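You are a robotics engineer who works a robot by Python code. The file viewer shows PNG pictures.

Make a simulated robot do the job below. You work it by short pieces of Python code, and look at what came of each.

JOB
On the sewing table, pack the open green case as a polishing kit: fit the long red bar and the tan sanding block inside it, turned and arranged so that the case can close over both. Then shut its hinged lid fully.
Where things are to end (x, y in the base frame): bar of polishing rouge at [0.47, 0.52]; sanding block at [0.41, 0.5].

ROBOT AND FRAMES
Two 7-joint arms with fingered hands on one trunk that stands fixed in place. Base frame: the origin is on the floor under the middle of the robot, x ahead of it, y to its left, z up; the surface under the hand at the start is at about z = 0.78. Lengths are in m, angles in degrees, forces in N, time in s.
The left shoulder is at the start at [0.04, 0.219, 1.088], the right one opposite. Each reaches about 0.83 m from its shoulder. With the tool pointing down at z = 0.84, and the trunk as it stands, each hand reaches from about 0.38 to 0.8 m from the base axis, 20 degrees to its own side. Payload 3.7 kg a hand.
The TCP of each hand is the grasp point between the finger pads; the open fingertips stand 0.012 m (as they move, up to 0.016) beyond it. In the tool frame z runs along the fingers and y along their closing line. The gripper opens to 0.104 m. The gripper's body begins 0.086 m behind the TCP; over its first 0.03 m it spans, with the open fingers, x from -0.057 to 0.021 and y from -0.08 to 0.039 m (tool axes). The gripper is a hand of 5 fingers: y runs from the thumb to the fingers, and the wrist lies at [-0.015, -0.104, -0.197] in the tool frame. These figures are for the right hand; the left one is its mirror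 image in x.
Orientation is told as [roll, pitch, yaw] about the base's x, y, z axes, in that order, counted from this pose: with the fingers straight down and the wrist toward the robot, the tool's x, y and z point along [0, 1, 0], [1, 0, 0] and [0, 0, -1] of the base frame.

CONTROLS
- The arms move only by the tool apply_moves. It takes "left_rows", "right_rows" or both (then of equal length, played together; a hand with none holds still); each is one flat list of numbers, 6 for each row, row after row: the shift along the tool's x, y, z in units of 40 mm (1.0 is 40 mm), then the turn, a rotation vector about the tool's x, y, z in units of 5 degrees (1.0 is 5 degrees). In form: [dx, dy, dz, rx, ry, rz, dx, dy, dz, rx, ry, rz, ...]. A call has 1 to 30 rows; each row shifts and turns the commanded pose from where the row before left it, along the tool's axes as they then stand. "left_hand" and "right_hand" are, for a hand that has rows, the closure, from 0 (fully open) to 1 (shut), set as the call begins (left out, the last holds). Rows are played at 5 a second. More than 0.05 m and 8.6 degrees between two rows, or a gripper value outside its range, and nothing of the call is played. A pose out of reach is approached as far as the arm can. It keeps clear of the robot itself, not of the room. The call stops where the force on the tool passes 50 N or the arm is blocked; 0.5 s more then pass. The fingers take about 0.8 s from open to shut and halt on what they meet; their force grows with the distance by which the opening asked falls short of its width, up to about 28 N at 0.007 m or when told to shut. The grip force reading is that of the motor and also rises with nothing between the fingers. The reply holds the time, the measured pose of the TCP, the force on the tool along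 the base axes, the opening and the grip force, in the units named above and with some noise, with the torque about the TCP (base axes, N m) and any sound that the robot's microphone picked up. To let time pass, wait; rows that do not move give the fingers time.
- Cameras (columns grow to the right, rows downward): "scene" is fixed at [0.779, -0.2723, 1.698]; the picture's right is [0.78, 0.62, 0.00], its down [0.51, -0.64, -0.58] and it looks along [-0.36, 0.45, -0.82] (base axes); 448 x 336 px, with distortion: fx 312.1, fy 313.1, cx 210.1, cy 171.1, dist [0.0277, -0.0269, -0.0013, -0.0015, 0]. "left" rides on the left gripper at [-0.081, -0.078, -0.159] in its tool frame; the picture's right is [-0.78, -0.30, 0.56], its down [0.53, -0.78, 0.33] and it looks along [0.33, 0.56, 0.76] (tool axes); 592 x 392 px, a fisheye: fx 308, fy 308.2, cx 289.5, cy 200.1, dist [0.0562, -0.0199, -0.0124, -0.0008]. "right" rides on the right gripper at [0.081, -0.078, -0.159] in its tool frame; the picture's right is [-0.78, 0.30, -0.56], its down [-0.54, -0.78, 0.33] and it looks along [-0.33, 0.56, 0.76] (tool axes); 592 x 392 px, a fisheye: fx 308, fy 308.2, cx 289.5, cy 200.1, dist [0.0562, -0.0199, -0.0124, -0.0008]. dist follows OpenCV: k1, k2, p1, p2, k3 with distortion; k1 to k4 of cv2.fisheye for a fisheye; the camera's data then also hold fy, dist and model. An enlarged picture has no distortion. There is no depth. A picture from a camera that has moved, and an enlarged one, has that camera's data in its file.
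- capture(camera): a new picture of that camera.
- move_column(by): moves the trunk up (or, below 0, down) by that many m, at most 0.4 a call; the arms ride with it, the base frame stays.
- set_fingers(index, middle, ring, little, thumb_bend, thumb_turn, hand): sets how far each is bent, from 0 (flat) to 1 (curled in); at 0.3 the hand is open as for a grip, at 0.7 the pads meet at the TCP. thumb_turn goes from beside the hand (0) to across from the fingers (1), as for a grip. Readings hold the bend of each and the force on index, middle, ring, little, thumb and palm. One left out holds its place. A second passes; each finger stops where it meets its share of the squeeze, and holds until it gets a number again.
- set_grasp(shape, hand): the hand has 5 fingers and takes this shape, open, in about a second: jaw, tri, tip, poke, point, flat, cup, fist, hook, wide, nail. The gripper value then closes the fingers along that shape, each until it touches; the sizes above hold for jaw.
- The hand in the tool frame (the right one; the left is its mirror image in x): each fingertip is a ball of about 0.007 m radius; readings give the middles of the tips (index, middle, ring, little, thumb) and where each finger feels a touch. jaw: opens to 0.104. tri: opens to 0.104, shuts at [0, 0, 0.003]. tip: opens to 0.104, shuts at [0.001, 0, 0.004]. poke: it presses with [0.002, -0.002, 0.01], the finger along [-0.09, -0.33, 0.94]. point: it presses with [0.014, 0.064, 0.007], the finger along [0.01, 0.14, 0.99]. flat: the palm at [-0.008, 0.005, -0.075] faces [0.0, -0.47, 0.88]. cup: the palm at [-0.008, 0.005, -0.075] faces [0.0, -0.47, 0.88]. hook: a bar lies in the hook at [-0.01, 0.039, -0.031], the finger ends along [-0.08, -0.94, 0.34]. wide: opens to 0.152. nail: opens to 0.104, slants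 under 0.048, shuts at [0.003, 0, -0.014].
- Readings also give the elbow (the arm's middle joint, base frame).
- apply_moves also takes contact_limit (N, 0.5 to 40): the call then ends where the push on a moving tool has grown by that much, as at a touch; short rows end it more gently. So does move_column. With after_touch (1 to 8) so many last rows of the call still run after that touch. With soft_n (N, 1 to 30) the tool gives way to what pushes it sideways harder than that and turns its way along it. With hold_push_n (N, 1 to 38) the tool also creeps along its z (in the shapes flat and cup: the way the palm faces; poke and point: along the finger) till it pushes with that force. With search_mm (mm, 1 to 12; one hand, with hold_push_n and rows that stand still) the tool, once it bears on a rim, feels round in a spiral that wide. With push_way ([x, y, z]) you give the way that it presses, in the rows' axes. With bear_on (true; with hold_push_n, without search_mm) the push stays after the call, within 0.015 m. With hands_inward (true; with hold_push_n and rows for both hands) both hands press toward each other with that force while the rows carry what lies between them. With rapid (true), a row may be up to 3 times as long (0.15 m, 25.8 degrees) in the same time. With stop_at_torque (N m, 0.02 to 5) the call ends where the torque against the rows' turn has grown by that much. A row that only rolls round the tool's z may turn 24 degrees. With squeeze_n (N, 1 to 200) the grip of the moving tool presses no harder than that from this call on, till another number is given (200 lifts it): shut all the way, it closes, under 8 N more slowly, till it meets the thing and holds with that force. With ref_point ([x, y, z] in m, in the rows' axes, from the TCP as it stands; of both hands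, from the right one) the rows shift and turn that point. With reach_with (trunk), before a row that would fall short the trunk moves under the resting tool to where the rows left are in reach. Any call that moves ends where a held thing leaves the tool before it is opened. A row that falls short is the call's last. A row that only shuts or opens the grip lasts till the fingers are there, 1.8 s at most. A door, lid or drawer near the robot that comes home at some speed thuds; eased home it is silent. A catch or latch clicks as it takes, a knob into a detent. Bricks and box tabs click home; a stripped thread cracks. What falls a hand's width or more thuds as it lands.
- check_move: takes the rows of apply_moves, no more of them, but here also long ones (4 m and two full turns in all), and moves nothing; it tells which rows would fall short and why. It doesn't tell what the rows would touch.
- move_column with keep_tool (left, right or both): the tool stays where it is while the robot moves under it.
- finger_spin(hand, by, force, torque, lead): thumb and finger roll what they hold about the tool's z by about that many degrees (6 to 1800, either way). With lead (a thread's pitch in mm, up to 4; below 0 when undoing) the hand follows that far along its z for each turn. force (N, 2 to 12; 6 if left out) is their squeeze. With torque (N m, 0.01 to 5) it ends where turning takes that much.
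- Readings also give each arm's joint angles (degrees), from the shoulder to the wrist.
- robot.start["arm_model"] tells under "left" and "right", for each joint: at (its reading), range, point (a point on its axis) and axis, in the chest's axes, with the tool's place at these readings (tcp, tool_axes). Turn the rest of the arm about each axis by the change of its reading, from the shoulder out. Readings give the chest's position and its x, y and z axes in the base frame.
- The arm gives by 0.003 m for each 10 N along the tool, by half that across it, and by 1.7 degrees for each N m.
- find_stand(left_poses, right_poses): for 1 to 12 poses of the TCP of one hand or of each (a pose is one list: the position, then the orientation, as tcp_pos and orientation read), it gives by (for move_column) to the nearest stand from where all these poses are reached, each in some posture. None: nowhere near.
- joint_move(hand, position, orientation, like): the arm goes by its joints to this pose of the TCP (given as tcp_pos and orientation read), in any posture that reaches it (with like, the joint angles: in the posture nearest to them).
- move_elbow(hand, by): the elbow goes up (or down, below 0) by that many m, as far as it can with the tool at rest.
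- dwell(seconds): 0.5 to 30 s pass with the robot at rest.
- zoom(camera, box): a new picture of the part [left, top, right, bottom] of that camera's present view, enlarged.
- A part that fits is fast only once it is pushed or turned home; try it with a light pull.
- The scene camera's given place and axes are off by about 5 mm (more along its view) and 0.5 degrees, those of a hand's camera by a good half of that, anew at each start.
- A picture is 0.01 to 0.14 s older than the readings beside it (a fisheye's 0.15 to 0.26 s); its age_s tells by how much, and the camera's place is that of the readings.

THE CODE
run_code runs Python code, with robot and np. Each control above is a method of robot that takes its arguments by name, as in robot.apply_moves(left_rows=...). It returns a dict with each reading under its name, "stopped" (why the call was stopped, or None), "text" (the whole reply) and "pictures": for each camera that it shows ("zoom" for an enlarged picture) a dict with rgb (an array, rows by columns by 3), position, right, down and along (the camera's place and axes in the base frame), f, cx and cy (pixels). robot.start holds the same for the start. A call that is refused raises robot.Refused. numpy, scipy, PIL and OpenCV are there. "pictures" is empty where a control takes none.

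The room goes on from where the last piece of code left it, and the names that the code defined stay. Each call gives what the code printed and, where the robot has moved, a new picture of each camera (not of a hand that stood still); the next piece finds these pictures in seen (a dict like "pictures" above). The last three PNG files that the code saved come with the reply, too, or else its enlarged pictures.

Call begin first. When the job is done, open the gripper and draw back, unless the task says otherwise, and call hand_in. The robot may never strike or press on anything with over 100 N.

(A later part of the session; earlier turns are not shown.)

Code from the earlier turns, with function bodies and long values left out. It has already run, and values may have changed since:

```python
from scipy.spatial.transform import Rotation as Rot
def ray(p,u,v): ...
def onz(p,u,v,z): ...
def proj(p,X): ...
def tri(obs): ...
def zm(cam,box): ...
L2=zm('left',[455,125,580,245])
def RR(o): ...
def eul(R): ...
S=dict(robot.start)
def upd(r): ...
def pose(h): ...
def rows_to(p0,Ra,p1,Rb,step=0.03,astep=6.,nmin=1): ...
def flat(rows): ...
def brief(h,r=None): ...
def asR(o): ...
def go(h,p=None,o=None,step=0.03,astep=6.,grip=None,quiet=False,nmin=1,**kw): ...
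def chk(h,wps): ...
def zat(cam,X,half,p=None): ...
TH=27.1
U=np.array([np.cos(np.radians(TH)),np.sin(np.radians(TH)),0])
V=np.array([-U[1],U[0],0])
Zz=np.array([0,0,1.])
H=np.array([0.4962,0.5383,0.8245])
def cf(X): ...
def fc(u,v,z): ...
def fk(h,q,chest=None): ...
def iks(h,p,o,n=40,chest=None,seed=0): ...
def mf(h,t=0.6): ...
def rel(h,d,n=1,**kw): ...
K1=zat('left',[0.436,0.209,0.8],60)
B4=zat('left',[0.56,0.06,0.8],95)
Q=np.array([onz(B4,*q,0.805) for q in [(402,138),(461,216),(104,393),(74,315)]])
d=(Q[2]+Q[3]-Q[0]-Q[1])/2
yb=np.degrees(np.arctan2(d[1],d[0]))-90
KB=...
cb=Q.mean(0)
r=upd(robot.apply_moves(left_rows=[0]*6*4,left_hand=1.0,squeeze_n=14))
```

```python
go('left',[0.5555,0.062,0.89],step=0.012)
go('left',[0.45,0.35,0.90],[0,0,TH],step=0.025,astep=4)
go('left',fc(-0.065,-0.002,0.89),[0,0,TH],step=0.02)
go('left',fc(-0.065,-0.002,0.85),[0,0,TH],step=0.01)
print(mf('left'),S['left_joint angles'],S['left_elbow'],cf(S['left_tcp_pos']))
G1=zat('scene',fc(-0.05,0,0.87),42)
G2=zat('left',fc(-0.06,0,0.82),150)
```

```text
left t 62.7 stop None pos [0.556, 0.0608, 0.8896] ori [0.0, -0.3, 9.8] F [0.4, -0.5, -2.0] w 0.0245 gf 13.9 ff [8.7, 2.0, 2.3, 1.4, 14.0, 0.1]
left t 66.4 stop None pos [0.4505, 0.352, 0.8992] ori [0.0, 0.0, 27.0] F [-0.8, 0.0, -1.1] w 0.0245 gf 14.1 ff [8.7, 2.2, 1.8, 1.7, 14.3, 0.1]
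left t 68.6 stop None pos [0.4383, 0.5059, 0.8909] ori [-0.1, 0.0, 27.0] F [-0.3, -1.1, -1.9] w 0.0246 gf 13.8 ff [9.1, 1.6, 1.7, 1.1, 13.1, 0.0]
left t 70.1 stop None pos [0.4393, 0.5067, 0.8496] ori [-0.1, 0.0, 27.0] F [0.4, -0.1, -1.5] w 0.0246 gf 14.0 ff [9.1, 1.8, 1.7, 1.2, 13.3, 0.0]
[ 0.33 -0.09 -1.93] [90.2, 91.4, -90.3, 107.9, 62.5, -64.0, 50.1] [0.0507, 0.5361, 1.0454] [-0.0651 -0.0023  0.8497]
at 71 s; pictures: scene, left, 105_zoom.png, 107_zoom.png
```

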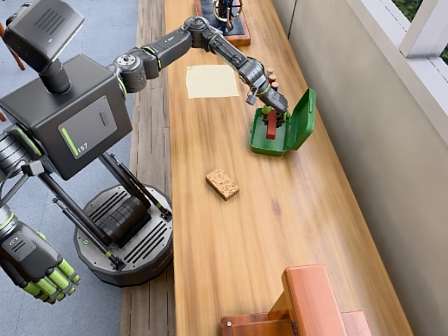

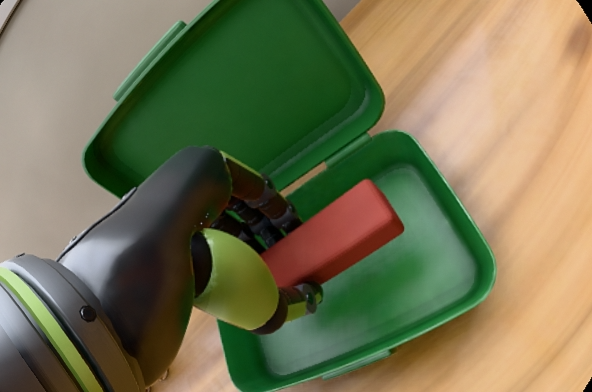

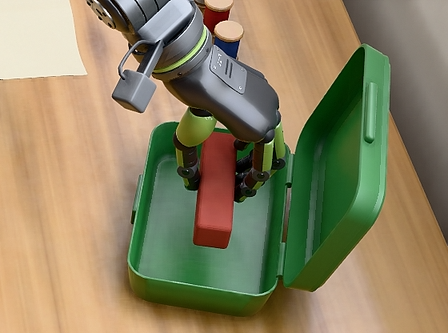

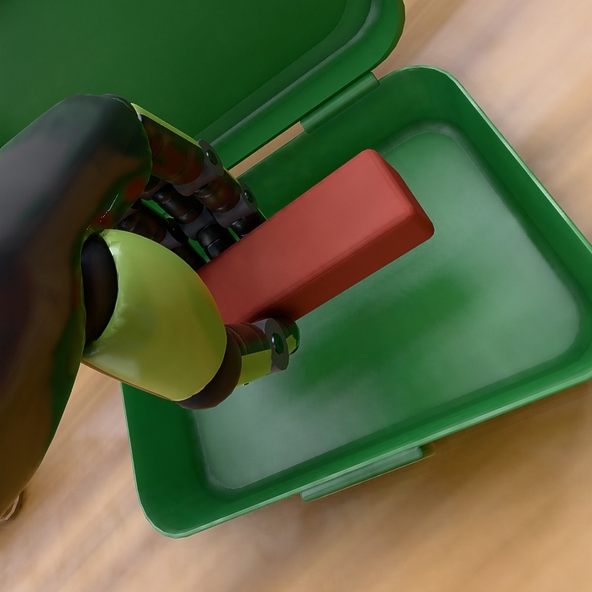

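```python
go('left',fc(-0.066,-0.002,0.825),[0,0,TH],step=0.005,contact_limit=3)
print(mf('left'),cf(S['left_tcp_pos']))
if not S['stopped']:
    r=go('left',fc(-0.066,-0.002,0.797),[0,0,TH],step=0.002,contact_limit=3)
    print(mf('left'),cf(S['left_tcp_pos']))
G1=zat('scene',fc(-0.05,0,0.85),36)
G2=zat('left',fc(-0.06,0,0.82),150)
```

```text
left t 72.0 stop None pos [0.4377, 0.5074, 0.8254] ori [-0.1, 0.0, 27.0] F [-0.2, 0.3, -1.6] w 0.0243 gf 14.0 ff [8.9, 2.2, 2.3, 0.8, 13.6, 0.0]
[ 0.1   0.43 -1.88] [-0.0661 -0.0008  0.8258]
left t 76.0 stop stopped in row 14 (left hand): the force on the tool changed by as much as was asked; the commanded pose now lies on the row's line, as far along as the tool got pos [0.4384, 0.5066, 0.8037] ori [0.5, 0.2, 27.4] F [-0.6, 0.2, -1.1] w 0.0233 gf 13.8 ff [8.6, 2.0, 2.6, 0.6, 13.3, 0.0]
[-0.14  0.32 -1.37] [-0.0658 -0.0018  0.8038]
at 77 s; pictures: scene, left, 114_zoom.png, 116_zoom.png
```

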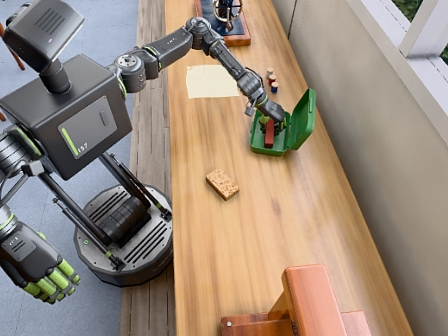

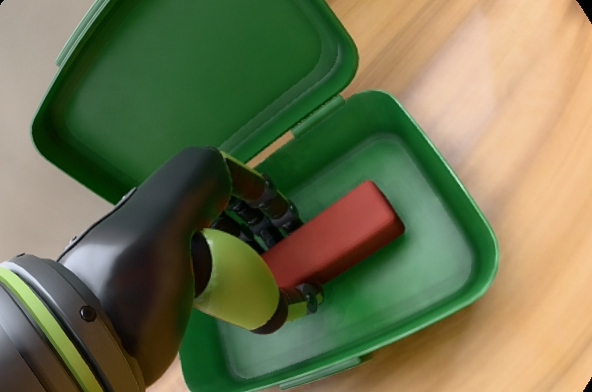

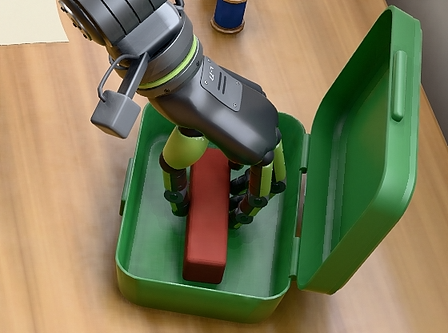

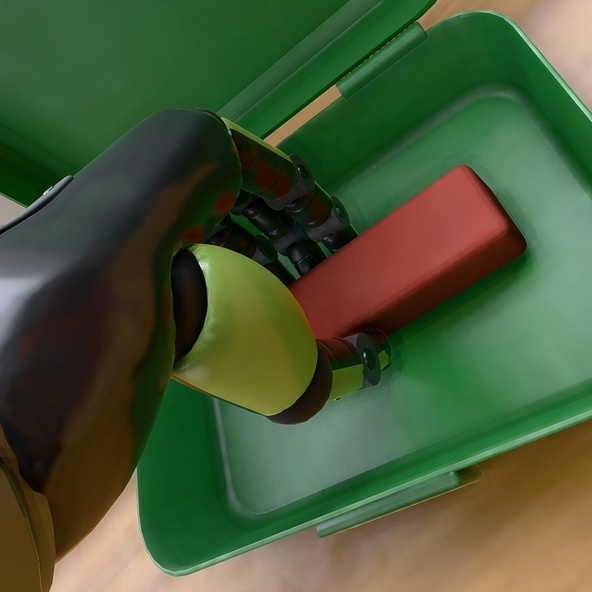

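```python
for i in range(4):
    f=mf('left');print(f,S['left_tcp_pos'])
    if f[2]>-0.5: break
    rel('left',[0,0,-0.0007])
r=upd(robot.apply_moves(left_rows=[0]*6*4,left_hand=0.62));brief('left',r)
go('left',fc(-0.068,-0.002,0.87),[0,0,TH],step=0.008)
go('left',fc(-0.12,0.03,0.92),[0,0,TH],step=0.02,grip=0.0)
mf('left')
G2=zat('left',fc(-0.06,0,0.82),130)
```

```text
[ 0.07 -0.18 -1.19] [0.4385, 0.5067, 0.8038]
[-0.09 -0.25 -0.35] [0.4396, 0.5072, 0.8028]
left t 79.7 stop None pos [0.4383, 0.507, 0.8016] ori [0.4, 0.2, 27.4] F [-0.9, 0.1, 0.2] w 0.0414 gf 0.1 ff [0.0, 0.0, 0.1, 0.0, 0.0, 0.0]
left t 82.1 stop None pos [0.4353, 0.5056, 0.8699] ori [-0.1, 0.0, 27.0] F [-0.8, 0.2, -0.1] w 0.0414 gf 0.1 ff [0.0, 0.0, 0.0, 0.0, 0.0, 0.1]
left t 84.0 stop None pos [0.3763, 0.5091, 0.9203] ori [-0.1, 0.0, 27.0] F [0.3, -0.3, 0.2] w 0.1039 gf 0.1 ff [0.0, 0.1, 0.0, 0.0, 0.0, 0.0]
at 85 s; pictures: scene, left, 126_zoom.png
```

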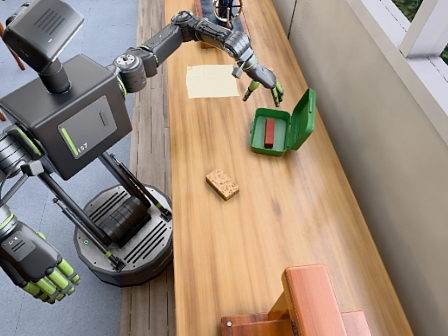

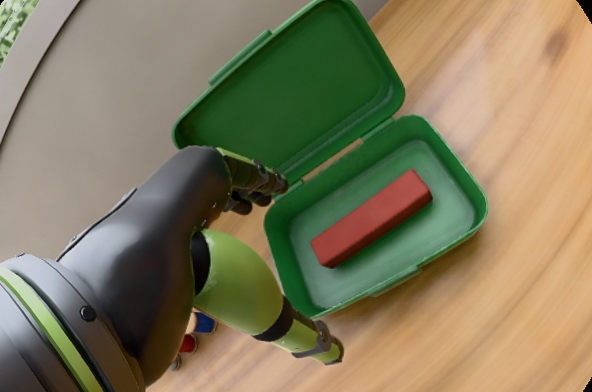

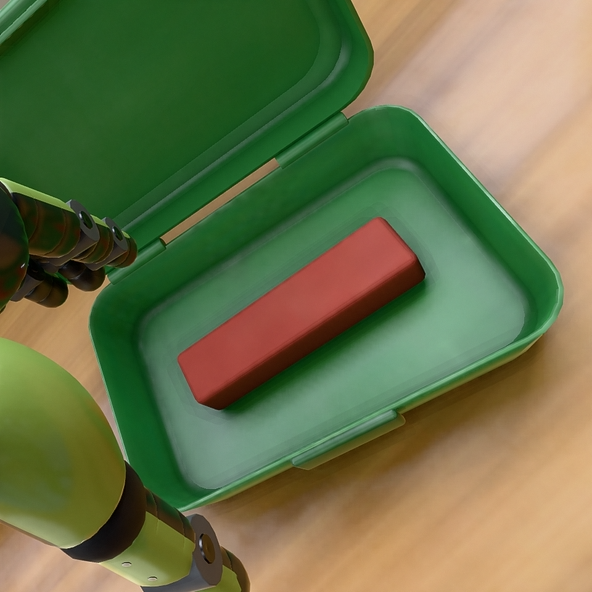

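```python
Q=np.array([cf(onz(G2,*q,0.8085)) for q in [(381,215),(417,257),(197,403),(176,357)]]);print(Q,Q.mean(0))
print('hinge',[cf(onz(G2,*q,0.8245)) for q in [(344,116),(277,162),(163,243)]])
c=chk('left',[(fc(-0.165,-0.015,0.88),[0,0,TH]),(fc(-0.165,-0.015,0.802),[0,0,TH]),(fc(-0.115,-0.015,0.802),[0,0,TH])])
if 'every row' in c['text']:
    go('left',fc(-0.165,-0.015,0.87),[0,0,TH],step=0.02)
    mf('left')
    go('left',fc(-0.165,-0.015,0.802),[0,0,TH],step=0.005,contact_limit=3)
    print(mf('left'),cf(S['left_tcp_pos']),S['left_joint angles'],S['left_elbow'])
    G1=zat('scene',fc(-0.08,0,0.84),38)
    G3=zat('left',fc(-0.08,0,0.81),120)
```

```text
[[-0.0532 -0.067   0.8085]
 [-0.0816 -0.0686  0.8085]
 [-0.0898  0.0603  0.8085]
 [-0.0604  0.0618  0.8085]] [-0.0713 -0.0034  0.8085]
hinge [array([-0.0024, -0.0801,  0.8245]), array([-0.0017, -0.0405,  0.8245]), array([-0.0021,  0.0365,  0.8245])]
3 every row is in reach
left fingertips at the last pose, as now bent (base frame): [[0.456, 0.495, 0.799], [0.449, 0.51, 0.798], [0.442, 0.526, 0.801], [0.433, 0.538, 0.821], [0.349, 0.446, 0.8]]
left t 86.0 stop None pos [0.3561, 0.4493, 0.8702] ori [-0.2, -0.2, 27.3] F [0.6, -0.1, 0.2] w 0.1039 gf 0.0 ff [0.0, 0.0, 0.0, 0.0, 0.1, 0.1]
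left t 89.8 stop None pos [0.3572, 0.4499, 0.801] ori [0.2, 0.0, 27.4] F [-0.5, 1.1, 0.1] w 0.1039 gf 0.0 ff [0.0, 0.0, 0.0, 0.0, 0.0, 0.0]
[-0.17 -0.02  0.33] [-0.164  -0.0153  0.8013] [80.7, 101.8, -92.0, 129.7, 49.9, -62.2, 67.2] [-0.0009, 0.5345, 1.0503]
at 90 s; pictures: scene, left, 134_zoom.png, 136_zoom.png
```

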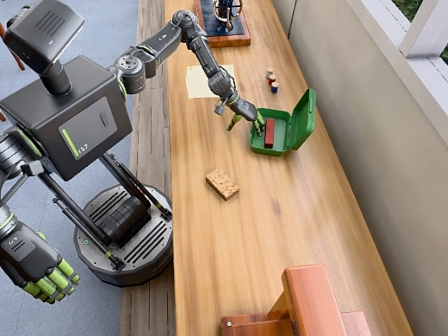

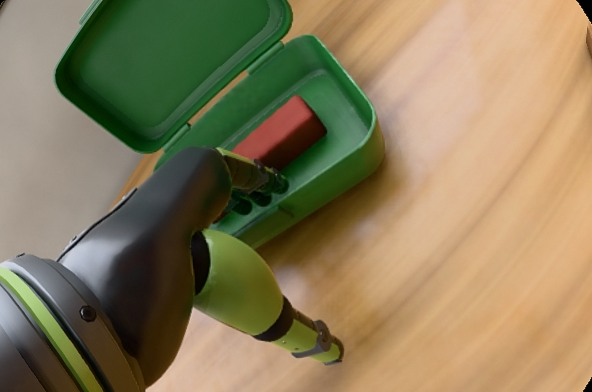

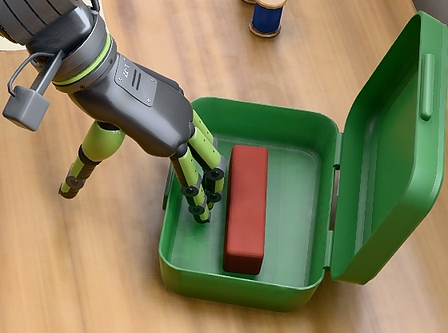

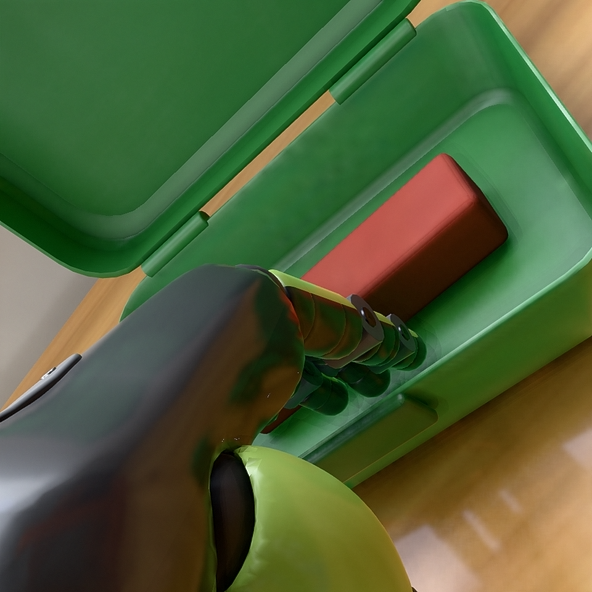

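```python
go('left',fc(-0.124,-0.015,0.802),[0,0,TH],step=0.003,contact_limit=5)
print(mf('left'),cf(S['left_tcp_pos']))
G1=zat('scene',fc(-0.08,0,0.84),38)
G3=zat('left',fc(-0.06,-0.01,0.81),120)
```

```text
left t 93.7 stop None pos [0.394, 0.4696, 0.8018] ori [-0.3, -0.1, 26.9] F [-0.4, 0.1, -0.1] w 0.1039 gf 0.0 ff [0.1, 0.0, 0.0, 0.1, 0.0, 0.1]
[ 0.13 -0.02 -0.59] [-0.1225 -0.0147  0.8015]
at 94 s; pictures: scene, left, 141_zoom.png, 143_zoom.png
```

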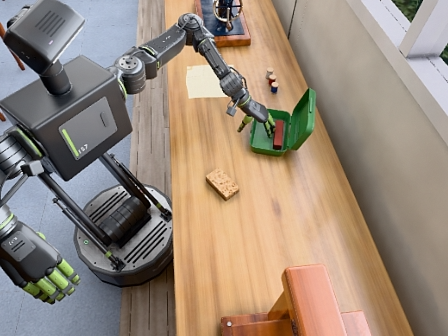

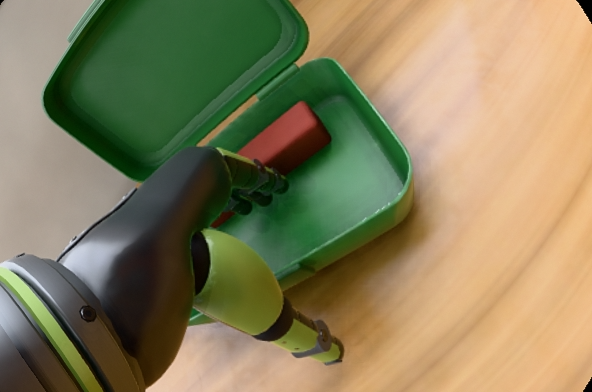

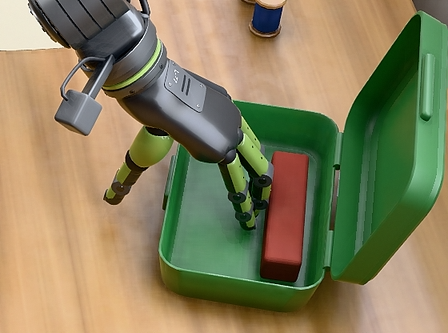

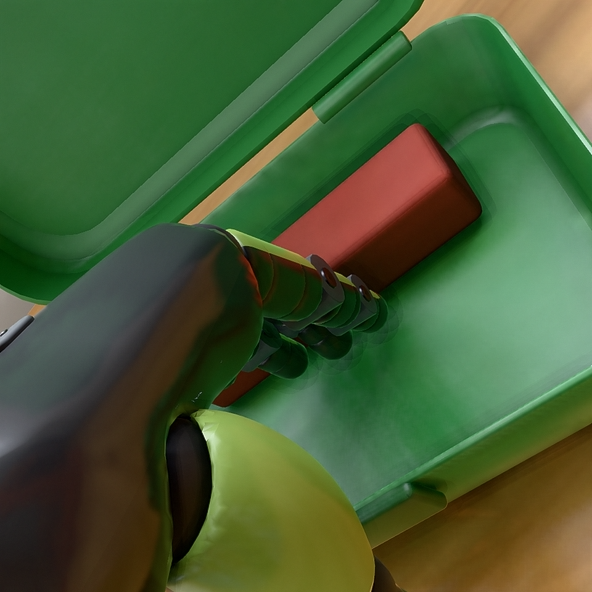

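```python
Q=np.array([cf(onz(G3,*q,0.8085)) for q in [(415,121),(453,166)]]);print(Q)
print('hinge',[cf(onz(G3,*q,0.8245)) for q in [(405,37),(317,115)]])
du=np.clip(-0.031-Q[:,0].mean(),0,0.01);print(du)
if du>0.002: rel('left',U*du,n=3,contact_limit=5)
rel('left',-U*0.008,n=2)
go('left',fc(-0.135,-0.015,0.88),[0,0,TH],step=0.012)
go('left',fc(-0.12,0.04,0.94),[0,0,TH],step=0.02)
mf('left')
G2=zat('left',fc(-0.06,0,0.82),120)
```

```text
[[-0.0184 -0.0689  0.8085]
 [-0.0466 -0.0726  0.8085]]
hinge [array([-0.0017, -0.082 ,  0.8245]), array([-0.0022, -0.0427,  0.8245])]
0.0015149937032634883
left t 97.0 stop None pos [0.3838, 0.4633, 0.8785] ori [0.2, 0.0, 27.1] F [-0.4, -0.1, 0.7] w 0.1038 gf 0.2 ff [0.1, 0.1, 0.0, 0.0, 0.0, 0.1]
left t 98.5 stop None pos [0.3704, 0.5194, 0.9394] ori [0.1, 0.0, 27.1] F [0.7, -0.2, -0.4] w 0.1038 gf 0.0 ff [0.0, 0.0, 0.0, 0.0, 0.1, 0.1]
at 99 s; pictures: scene, left, 150_zoom.png
```

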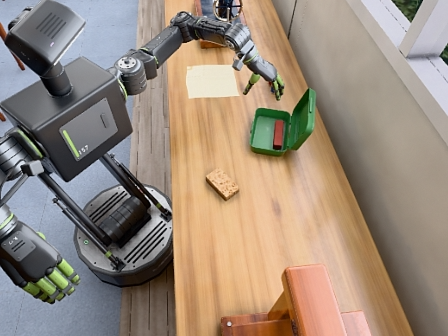

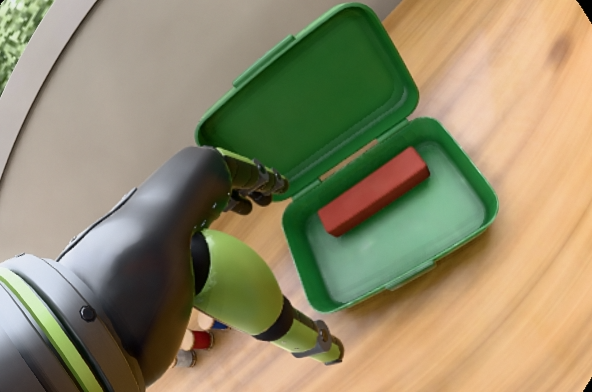

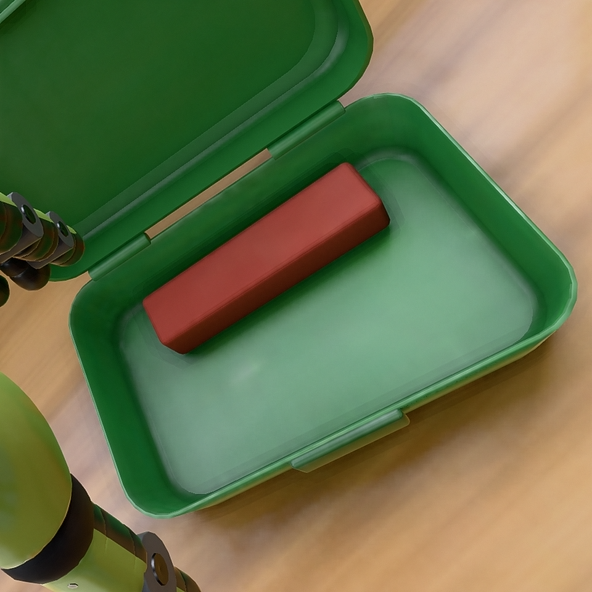

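```python
Qw=np.array([onz(G2,*q,0.8085) for q in [(346,160),(382,203),(161,343),(141,302)]]);print(np.array([cf(q) for q in Qw]),Qw.mean(0))
print('hinge',[cf(onz(G2,*q,0.8245)) for q in [(341,104),(269,154),(148,235),(90,274)]])
kb=np.mean([k[0] for k in KB],0);print(kb)
YK=-12.4;YP=TH-90
chk('left',[([0.40,0.36,0.95],[0,0,5]),([kb[0],kb[1],0.90],[0,0,YK]),([kb[0],kb[1],0.795],[0,0,YK]),([kb[0],kb[1],0.89],[0,0,YK]),(fc(-0.094,0.005,0.89),[0,0,YP]),(fc(-0.094,0.005,0.80),[0,0,YP])])
print(S['left_joint angles'])
```

```text
[[-0.0187 -0.0685  0.8085]
 [-0.0495 -0.0692  0.8085]
 [-0.0511  0.059   0.8085]
 [-0.0228  0.0601  0.8085]] [0.4667 0.518  0.8085]
hinge [array([-0.0003, -0.0808,  0.8245]), array([-0.0004, -0.0405,  0.8245]), array([0.0011, 0.0352, 0.8245]), array([0.0018, 0.0761, 0.8245])]
[0.4347 0.2109 0.8079]
16 every row is in reach
left fingertips at the last pose, as now bent (base frame): [[0.432, 0.446, 0.798], [0.447, 0.453, 0.797], [0.463, 0.459, 0.8], [0.475, 0.469, 0.82], [0.383, 0.553, 0.798]]
[88.9, 101.4, -69.6, 114.4, 74.4, -79.0, 39.9]
at 99 s; pictures: scene
```

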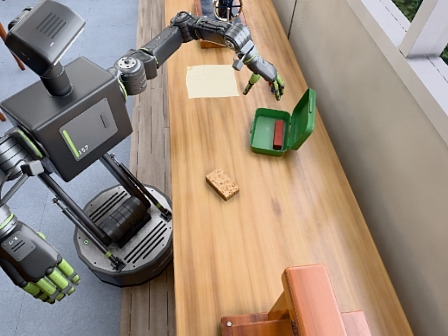

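```python
go('left',[0.40,0.36,0.95],[0,0,5],step=0.025,astep=4)
go('left',[kb[0],kb[1],0.89],[0,0,YK],step=0.025,astep=4)
r=upd(robot.set_grasp(shape='wide',hand='left'));print(r['left_fingertips'],r['left_gripper_width'],r['left_bend'])
for g in (0.14,0.28):
    r=upd(robot.apply_moves(left_rows=[0]*6*3,left_hand=g));print(g,r['left_fingertips'],r['left_gripper_width'],r['left_bend'])
r=upd(robot.apply_moves(left_rows=[0]*6*3,left_hand=0.1))
print(S['left_joint angles'],S['left_elbow'])
K2=zat('left',kb,95)
```

```text
left t 100.9 stop None pos [0.402, 0.3585, 0.9511] ori [0.0, 0.0, 5.3] F [-0.8, -0.1, -0.2] w 0.1038 gf 0.1 ff [0.1, 0.0, 0.0, 0.1, 0.1, 0.0]
left t 103.2 stop None pos [0.4322, 0.2129, 0.8905] ori [-0.1, 0.0, -12.6] F [0.4, 0.7, -0.4] w 0.1038 gf 0.0 ff [0.0, 0.1, 0.1, 0.0, 0.0, 0.1]
[[-0.0054, 0.0818, -0.0137], [0.0107, 0.0826, -0.0133], [0.0284, 0.0818, -0.0154], [0.0461, 0.0748, -0.0349], [0.0009, -0.0829, -0.0147]] 0.1501 [0.14, 0.16, 0.14, 0.03, 0.0, 1.0]
0.14 [[-0.0066, 0.0721, -0.005], [0.0104, 0.0732, -0.0041], [0.0269, 0.0729, -0.0081], [0.0429, 0.0689, -0.0286], [0.0001, -0.073, -0.0058]] 0.1302 [0.22, 0.23, 0.21, 0.13, 0.0, 1.0]
0.28 [[-0.0067, 0.0613, 0.0022], [0.0111, 0.0616, 0.003], [0.0272, 0.0612, -0.0011], [0.0436, 0.0579, -0.0204], [0.0004, -0.0616, -0.0003]] 0.1082 [0.29, 0.28, 0.28, 0.28, 0.37, 0.97]
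[84.4, 65.8, -74.3, 129.4, 66.1, -76.1, 52.3] [0.1867, 0.501, 1.0373]
at 108 s; pictures: scene, left, 161_zoom.png
```

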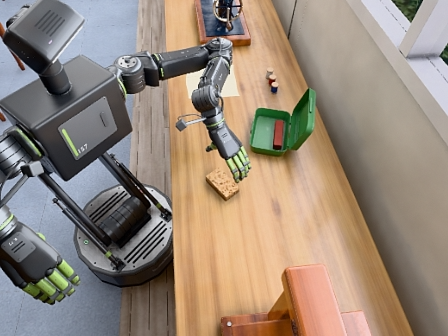

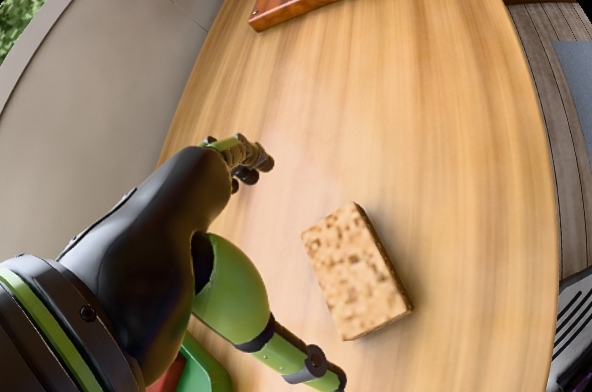

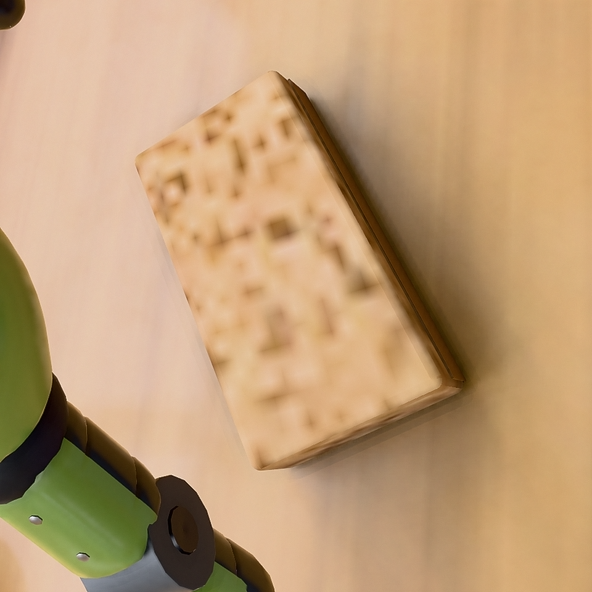

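```python
KB=[tri([(K1,*a),(L2,*b),(K2,*c)]) for a,b,c in zip([(276,81),(399,424),(205,445),(112,123)],[(240,170),(395,385),(203,437),(87,229)],[(275,68),(447,383),(257,471),(133,160)])]
for k in KB: print(k)
Q=np.array([k[0] for k in KB]);kb=Q.mean(0);d=(Q[0]+Q[3]-Q[1]-Q[2])/2;YK=np.degrees(np.arctan2(d[1],d[0]));print(kb,YK,np.linalg.norm(d))
tx=RR([0,0,YK])[:,0];gp=kb-0.002*tx
go('left',[gp[0],gp[1],0.83],[0,0,YK],step=0.015)
mf('left')
go('left',[gp[0],gp[1],0.796],[0,0,YK],step=0.005,contact_limit=4)
if not S['stopped']:
    r=upd(robot.apply_moves(left_rows=[0]*6*4,left_hand=1.0,squeeze_n=10));brief('left',r);print(r['left_fingertips'],r.get('left_touch'),r['left_bend'])
```

```text
(array([0.4819, 0.1692, 0.8081]), [0.0006163296072440561, 0.0010804038913223347, 0.0011591818932155148])
(array([0.3762, 0.192 , 0.808 ]), [0.001210809007443275, 0.000547477296051758, 0.001679347733635904])
(array([0.3888, 0.2517, 0.8053]), [0.0010875705563934222, 0.0006337382304210026, 0.0016468540506770608])
(array([0.494 , 0.2287, 0.8086]), [0.0005724405922623126, 0.001139773134631269, 0.00117508806978251])
[0.4352 0.2104 0.8075] -12.253583643518828 0.10789141974471893
left t 109.4 stop None pos [0.435, 0.2074, 0.8293] ori [-0.1, 0.0, -12.6] F [-0.1, 0.5, -0.2] w 0.1368 gf 0.1 ff [0.0, 0.0, 0.1, 0.0, 0.1, 0.1]
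left t 111.8 stop None pos [0.4345, 0.209, 0.7966] ori [0.0, 0.1, -12.0] F [-0.2, -0.3, -0.3] w 0.1368 gf 0.0 ff [0.1, 0.1, 0.0, 0.0, 0.0, 0.0]
left t 114.2 stop None pos [0.4334, 0.2096, 0.7986] ori [0.0, 0.0, -12.0] F [-1.1, 0.2, 1.5] w 0.1107 gf 10.3 ff [6.7, 2.7, 3.5, 0.0, 13.7, 0.0]
[[-0.0058, 0.0619, 0.0006], [0.0105, 0.0607, 0.0037], [0.0283, 0.0595, -0.0001], [0.0427, 0.0553, -0.0182], [-0.0007, -0.0624, 0.0]] [[-0.0071, 0.0548, -0.0121], [0.011, 0.0538, 0.0048], [0.0266, 0.0541, -0.0001], None, [-0.0027, -0.0548, -0.0127]] [0.3, 0.3, 0.31, 0.33, 0.38, 0.96]
at 114 s; pictures: scene, left
```

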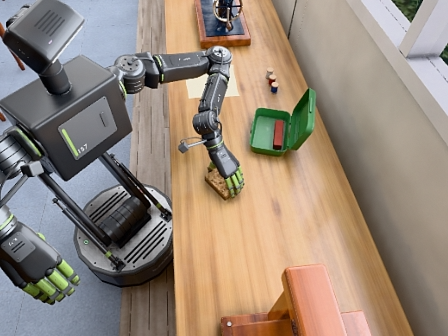

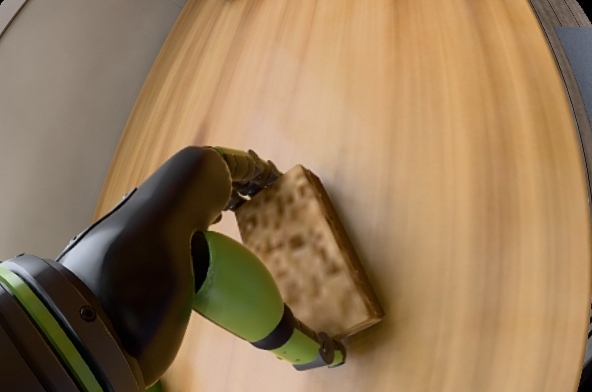

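```python
ZPICK=S['left_tcp_pos'][2]
rel('left',[0,0,0.02],n=5)
print(mf('left',1.0));brief('left');print(S['left_touch'])
G1=zat('scene',[kb[0],kb[1],0.84],30)
```

```text
[-0.14 -0.26 -0.25]
left t 116.6 stop None pos [0.4352, 0.2103, 0.8175] ori [0.0, 0.0, -12.0] F [-0.7, 0.1, -0.7] w 0.1114 gf 9.8 ff [6.4, 2.9, 3.6, 0.0, 13.4, 0.0]
[[-0.0071, 0.0548, -0.0103], [0.0115, 0.0543, 0.0038], [0.027, 0.0536, -0.0016], None, [-0.0013, -0.0559, -0.0118]]
at 117 s; pictures: scene, left, 171_zoom.png
```

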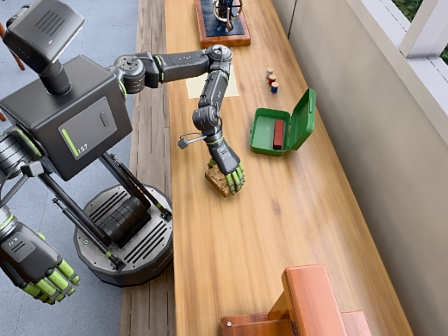

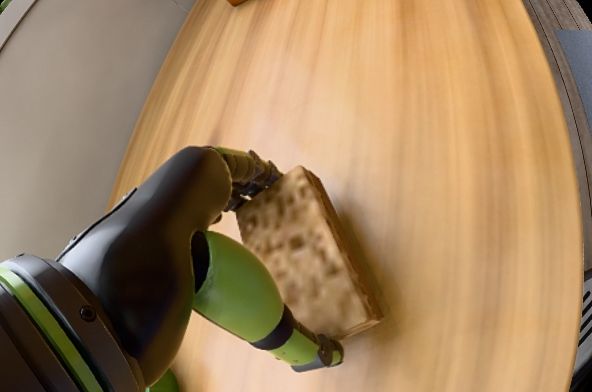

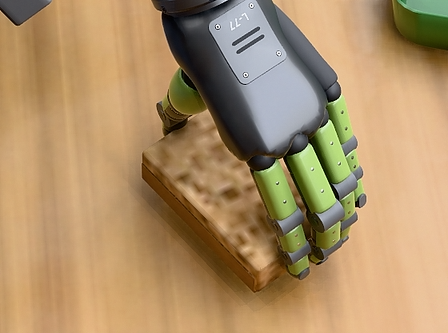

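```python
go('left',[0.435,0.21,0.885],step=0.01)
go('left',[0.42,0.38,0.885],[0,0,-45],step=0.018,astep=3.5)
go('left',fc(-0.096,0.003,0.885),[0,0,YP],step=0.018,astep=3.5)
go('left',fc(-0.096,0.003,0.85),[0,0,YP],step=0.01)
print(mf('left'),cf(S['left_tcp_pos']),S['left_joint angles'],S['left_elbow'],S['left_touch'])
G1=zat('scene',fc(-0.08,0,0.85),38)
G3=zat('left',fc(-0.09,0,0.83),150)
```

```text
left t 118.5 stop None pos [0.4348, 0.2098, 0.8844] ori [0.0, 0.0, -12.0] F [-0.3, -0.6, -0.4] w 0.1097 gf 10.1 ff [5.6, 2.7, 2.3, 0.0, 10.9, 0.1]
left t 121.0 stop None pos [0.4193, 0.3804, 0.885] ori [0.0, -0.2, -44.9] F [-0.3, -0.5, 0.1] w 0.1116 gf 10.5 ff [6.3, 3.4, 3.5, 0.0, 13.5, 0.2]
left t 122.9 stop None pos [0.4093, 0.4976, 0.8857] ori [0.1, -0.1, -62.9] F [-0.1, -0.2, -0.6] w 0.1116 gf 9.9 ff [6.0, 3.5, 3.5, 0.1, 13.5, 0.0]
left t 124.8 stop None pos [0.4096, 0.4965, 0.8481] ori [0.1, 0.0, -62.8] F [-0.1, -0.3, -0.6] w 0.1112 gf 10.2 ff [6.1, 3.4, 3.4, 0.1, 13.4, 0.0]
[ 0.01  0.01 -0.47] [-0.0963  0.0021  0.848 ] [70.5, 84.7, -68.2, 76.9, 122.9, -80.0, -73.5] [0.0876, 0.5311, 1.0386] [[-0.0068, 0.0534, -0.0102], [0.0103, 0.0544, 0.0036], [0.0268, 0.0535, 0.0002], None, [-0.0012, -0.0551, -0.0125]]
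at 125 s; pictures: scene, left, 179_zoom.png, 181_zoom.png
```

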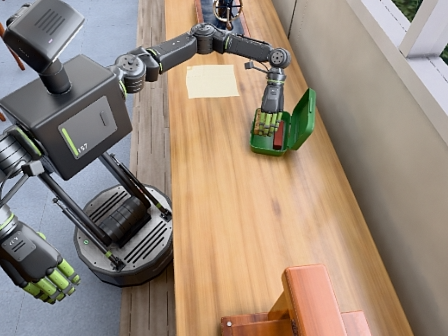

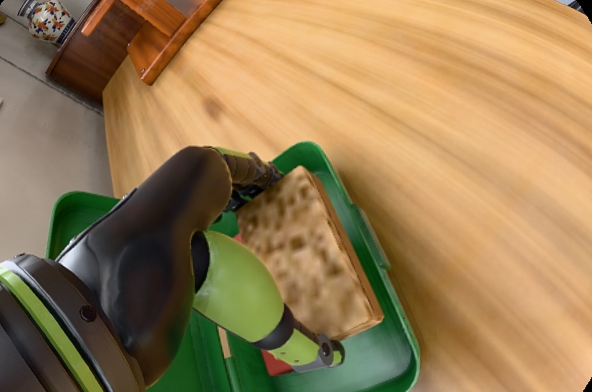

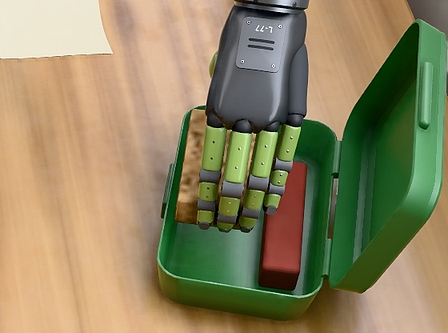

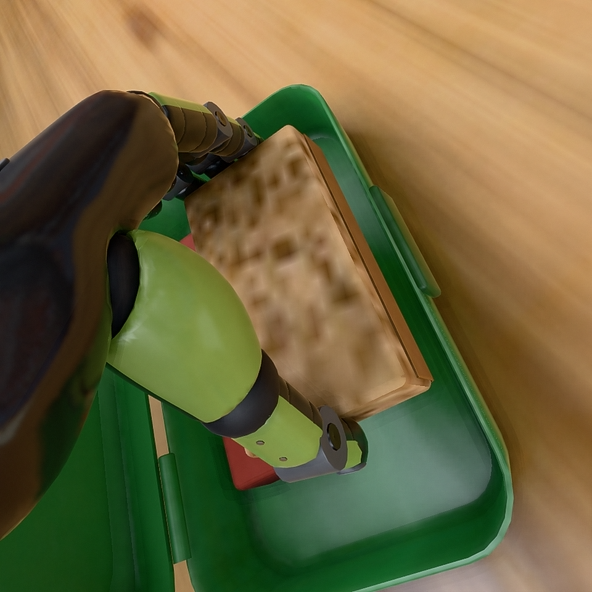

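```python
E=np.array([cf(onz(G3,*q,0.8585)) for q in [(292,123),(416,381),(183,200)]]);print(E)
W=np.array([cf(onz(G3,*q,0.8235)) for q in [(350,150),(465,395)]]);print(W)
if E[:2,0].min()-W[:,0].max()>0.005:
    go('left',fc(-0.0955,0.003,0.815),[0,0,YP],step=0.004,contact_limit=3)
    print(mf('left'),cf(S['left_tcp_pos']))
    if S['left_tcp_pos'][2]<0.818:
        go('left',fc(-0.0955,0.003,0.797),[0,0,YP],step=0.0015,contact_limit=2.5)
        print(mf('left'),cf(S['left_tcp_pos']),S['left_touch'])
G1=zat('scene',fc(-0.08,0,0.83),38)
G3=zat('left',fc(-0.09,0,0.81),150)
```

```text
[[-0.1301 -0.0473  0.8585]
 [-0.1327  0.0577  0.8585]
 [-0.0686 -0.0481  0.8585]]
[[-0.1385 -0.044   0.8235]
 [-0.1353  0.0627  0.8235]]
at 125 s; pictures: 184_zoom.png, 186_zoom.png
```

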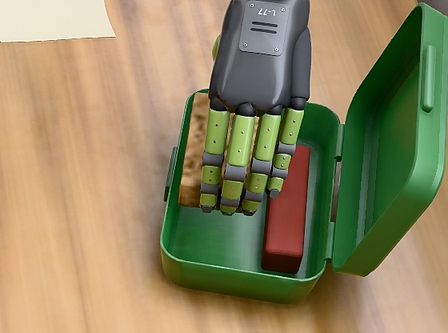

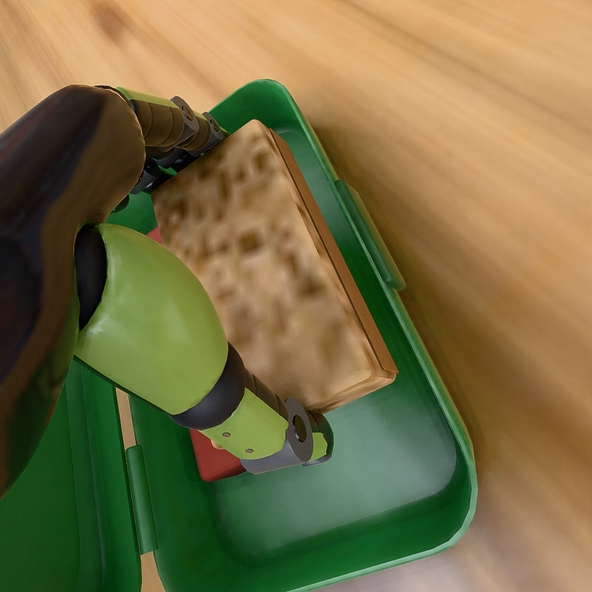

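```python
YP2=YP-1.5
go('left',fc(-0.0905,0.003,0.845),[0,0,YP2],step=0.003)
mf('left')
go('left',fc(-0.0905,0.003,0.815),[0,0,YP2],step=0.004,contact_limit=3)
print(mf('left'),cf(S['left_tcp_pos']))
if S['left_tcp_pos'][2]<0.818:
    go('left',fc(-0.0905,0.003,0.797),[0,0,YP2],step=0.0015,contact_limit=2.5)
    print(mf('left'),cf(S['left_tcp_pos']),S['left_touch'])
G1=zat('scene',fc(-0.08,0,0.83),38)
G3=zat('left',fc(-0.09,0,0.81),150)
```

```text
left t 126.3 stop None pos [0.4139, 0.4992, 0.8475] ori [-0.1, 0.2, -64.3] F [-1.2, 0.0, -0.9] w 0.1106 gf 10.2 ff [6.3, 3.5, 3.3, 0.1, 13.6, 0.0]
left t 129.1 stop None pos [0.4142, 0.4987, 0.8145] ori [-0.1, 0.1, -64.4] F [-0.2, -0.2, 0.6] w 0.1106 gf 10.4 ff [6.4, 3.5, 3.3, 0.1, 13.5, 0.0]
[-0.07  0.02 -0.44] [-0.091   0.002   0.8147]
left t 132.3 stop stopped in row 10 (left hand): the force on the tool changed by as much as was asked; the commanded pose now lies on the row's line, as far along as the tool got pos [0.4153, 0.5003, 0.802] ori [-0.1, -0.1, -64.4] F [0.0, 0.1, 0.2] w 0.1106 gf 9.9 ff [7.1, 3.6, 3.4, 0.0, 13.3, 0.0]
[ 0.02 -0.4   0.57] [-0.0892  0.0031  0.8021] [[-0.0068, 0.054, -0.0107], [0.0098, 0.0538, 0.0037], [0.0264, 0.0538, -0.0004], None, [-0.0008, -0.0562, -0.0126]]
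at 133 s; pictures: scene, left, 194_zoom.png, 196_zoom.png
```

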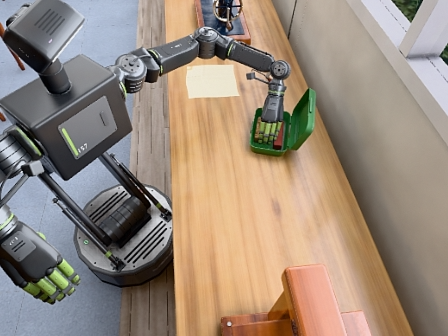

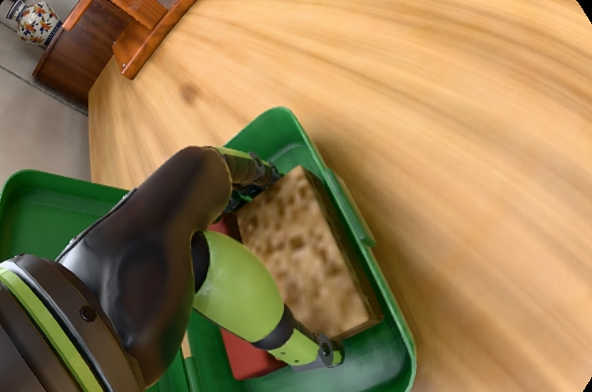

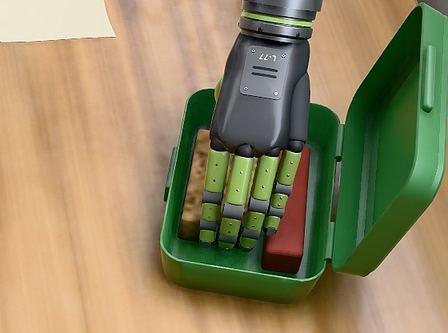

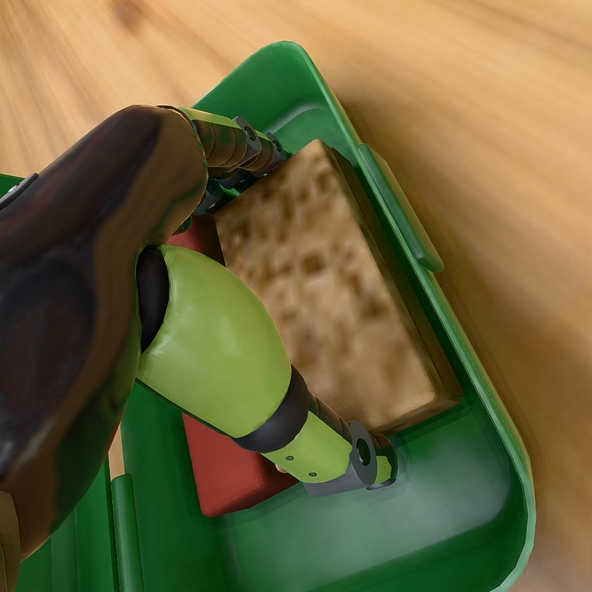

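```python
r=upd(robot.apply_moves(left_rows=[0]*6*4,left_hand=0.17));brief('left',r)
go('left',fc(-0.090,0.003,0.88),[0,0,YP2],step=0.008)
go('left',fc(-0.14,0.03,0.93),[0,0,-10],step=0.02,astep=4)
go('left',fc(-0.12,0.05,0.96),[0,0,TH],step=0.02,astep=5)
mf('left');print(S['left_joint angles'])
G1=zat('scene',fc(-0.04,0,0.86),42)
G2=zat('left',fc(-0.06,0,0.82),120)
```

```text
left t 134.4 stop None pos [0.415, 0.5005, 0.8018] ori [-0.1, 0.1, -64.4] F [0.5, 0.5, -0.4] w 0.1265 gf 0.0 ff [0.1, 0.0, 0.0, 0.1, 0.1, 0.0]
left t 136.8 stop None pos [0.4143, 0.4998, 0.8814] ori [0.0, 0.1, -64.4] F [0.5, 0.2, -0.3] w 0.1265 gf 0.0 ff [0.0, 0.0, 0.0, 0.0, 0.0, 0.1]
left t 140.1 stop None pos [0.3566, 0.5027, 0.9297] ori [-0.2, -0.6, -9.9] F [-0.8, -0.1, 0.1] w 0.1265 gf 0.1 ff [0.1, 0.0, 0.0, 0.0, 0.0, 0.0]
left t 142.0 stop None pos [0.3673, 0.5266, 0.9597] ori [0.2, 0.1, 27.2] F [0.5, 0.4, -0.5] w 0.1265 gf 0.1 ff [0.0, 0.0, 0.0, 0.0, 0.1, 0.0]
[60.5, 105.6, -44.7, 112.4, 80.5, -73.3, 39.3]
at 143 s; pictures: scene, left, 204_zoom.png, 206_zoom.png
```

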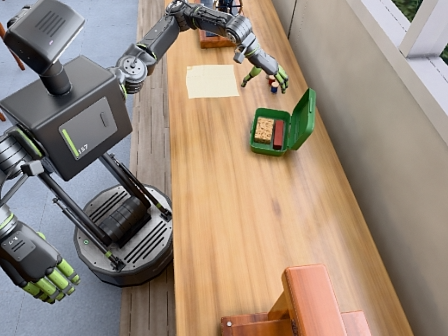

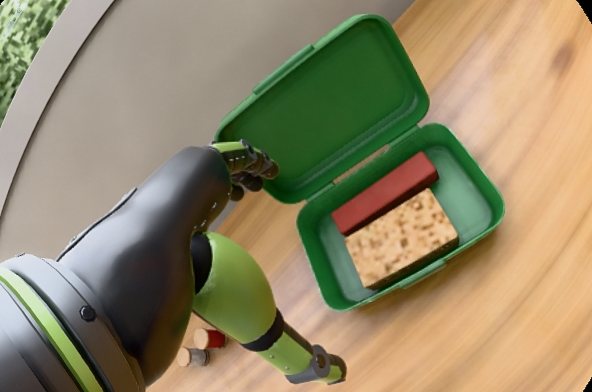

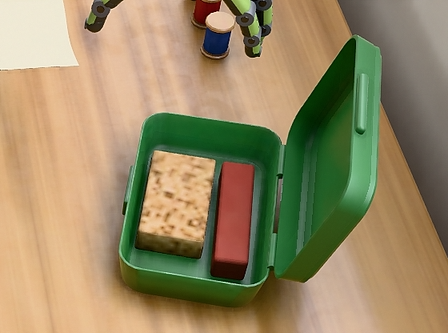

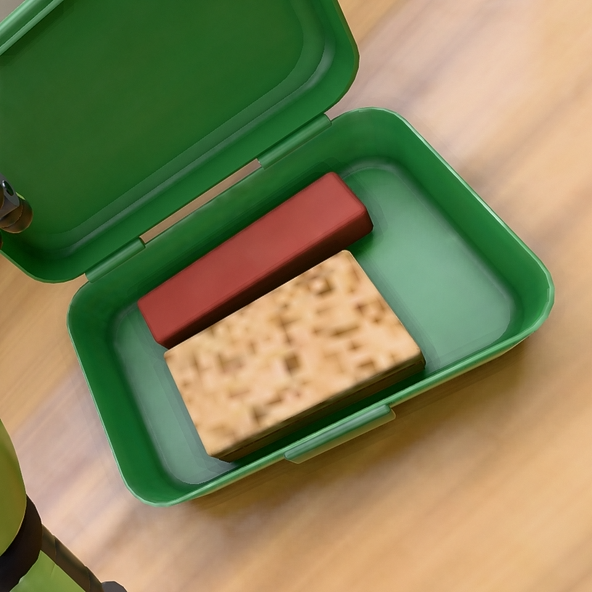

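```python
Qw=np.array([onz(G2,*q,0.8085) for q in [(333,169),(367,210),(157,337),(136,300)]]);print('bar',Qw.mean(0))
Qw=np.array([onz(G2,*q,0.8115) for q in [(347,248),(422,353),(208,456),(163,353)]]);print('block',Qw.mean(0),np.array([cf(q) for q in Qw]))
print('hinge',[cf(onz(G2,*q,0.8245)) for q in [(328,118),(259,163),(144,240),(86,279)]])
sc=seen['scene']
for q in [(272,0),(298,65),(330,135),(415,335)]: print('table edge',onz(sc,*q,0.78),cf(onz(sc,*q,0.78)))
for q in [(224,22),]: print(onz(sc,*q,0.8))
print('spools',onz(sc,274,91,0.78),onz(sc,270,76,0.78))
Wp=zm('scene',[255,0,448,200])
Wl=zm('left',[150,0,450,260])
```

```text
bar [0.4663 0.5181 0.8085]
block [0.4113 0.5001 0.8115] [[-0.0637 -0.0502  0.8115]
 [-0.1243 -0.049   0.8115]
 [-0.1221  0.0597  0.8115]
 [-0.062   0.0582  0.8115]]
hinge [array([-0.0019, -0.0795,  0.8245]), array([-0.0012, -0.0396,  0.8245]), array([-0.0009,  0.0359,  0.8245]), array([-0.0008,  0.0786,  0.8245])]
table edge [-0.0981  1.4094  0.78  ] [-0.1323  1.0462  0.78  ]
table edge [0.3192 0.9718 0.78  ] [0.04   0.4666 0.78  ]
table edge [0.6346 0.663  0.78  ] [0.18   0.0479 0.78  ]
table edge [1.1232 0.1597 0.78  ] [ 0.3857 -0.6226  0.78  ]
[-0.1557  1.0213  0.8   ]
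spools [0.3271 0.7463 0.78  ] [0.2588 0.822  0.78  ]
at 143 s; pictures: 208_zoom.png, 209_zoom.png
```

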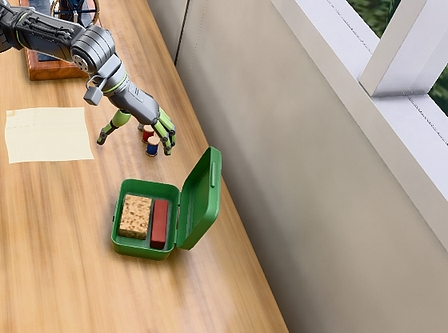

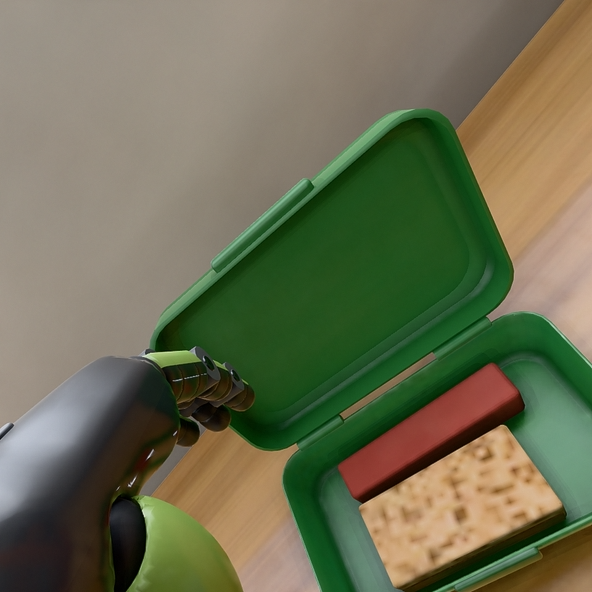

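```python
def Rp(tilt): return Rot.from_rotvec(-V*np.radians(tilt)).as_matrix()@RR([0,0,TH])
print(Rp(30)[:,2]@U,Rp(30)[:,2])
def er(t): return -np.cos(np.radians(t))*U+np.sin(np.radians(t))*Zz
def en(t): return np.sin(np.radians(t))*U+np.cos(np.radians(t))*Zz
VC=-0.008
def lp(t,r,n): return H+VC*V+r*er(t)+n*en(t)
upd(robot.set_grasp(shape='jaw',hand='left'))
c=chk('left',[(fc(-0.1,0.02,1.01),[0,0,TH]),(fc(0.043,VC,1.01),[0,0,TH]),(fc(0.043,VC,0.932),[0,0,TH]),(lp(90,0.115,0.013),Rp(0)),(lp(60,0.115,0.013),Rp(25)),(lp(30,0.125,0.013),Rp(30)),(lp(15,0.14,0.013),Rp(30))])
if 'every row' in c['text']:
    go('left',fc(-0.1,0.02,1.01),[0,0,TH],step=0.02,grip=0.33)
    go('left',fc(0.043,VC,1.0),[0,0,TH],step=0.02)
    mf('left')
    go('left',fc(0.043,VC,0.934),[0,0,TH],step=0.005,contact_limit=2.5)
    print(mf('left'),cf(S['left_tcp_pos']),S['left_joint angles'],S['left_elbow'])
    G1=zat('scene',fc(-0.0,0,0.92),48)
```

```text
0.49999999999999994 [ 0.4451  0.2278 -0.866 ]
9 every row is in reach
left fingertips at the last pose, as now bent (base frame): [[0.432, 0.49, 0.901], [0.425, 0.505, 0.899], [0.417, 0.519, 0.903], [0.399, 0.528, 0.918], [0.338, 0.448, 0.843]]
left t 144.9 stop None pos [0.3978, 0.5106, 1.0105] ori [0.2, 0.2, 27.1] F [0.3, 0.3, 0.0] w 0.068 gf 0.0 ff [0.0, 0.1, 0.1, 0.1, 0.0, 0.1]
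left t 147.1 stop None pos [0.5382, 0.5517, 0.9996] ori [-0.1, -0.1, 27.0] F [0.5, 0.2, 0.8] w 0.0708 gf 0.0 ff [0.1, 0.1, 0.0, 0.0, 0.0, 0.0]
left t 150.8 stop None pos [0.5393, 0.5518, 0.9328] ori [-0.1, 0.1, 27.4] F [-0.1, 0.4, -0.2] w 0.0708 gf 0.1 ff [0.1, 0.1, 0.0, 0.0, 0.1, 0.0]
[ 0.03 -0.15 -0.15] [ 0.0446 -0.0075  0.9329] [63.7, 64.9, -33.0, 76.6, 52.9, -84.9, 24.9] [0.177, 0.5008, 0.997]
at 151 s; pictures: scene, left, 218_zoom.png
```

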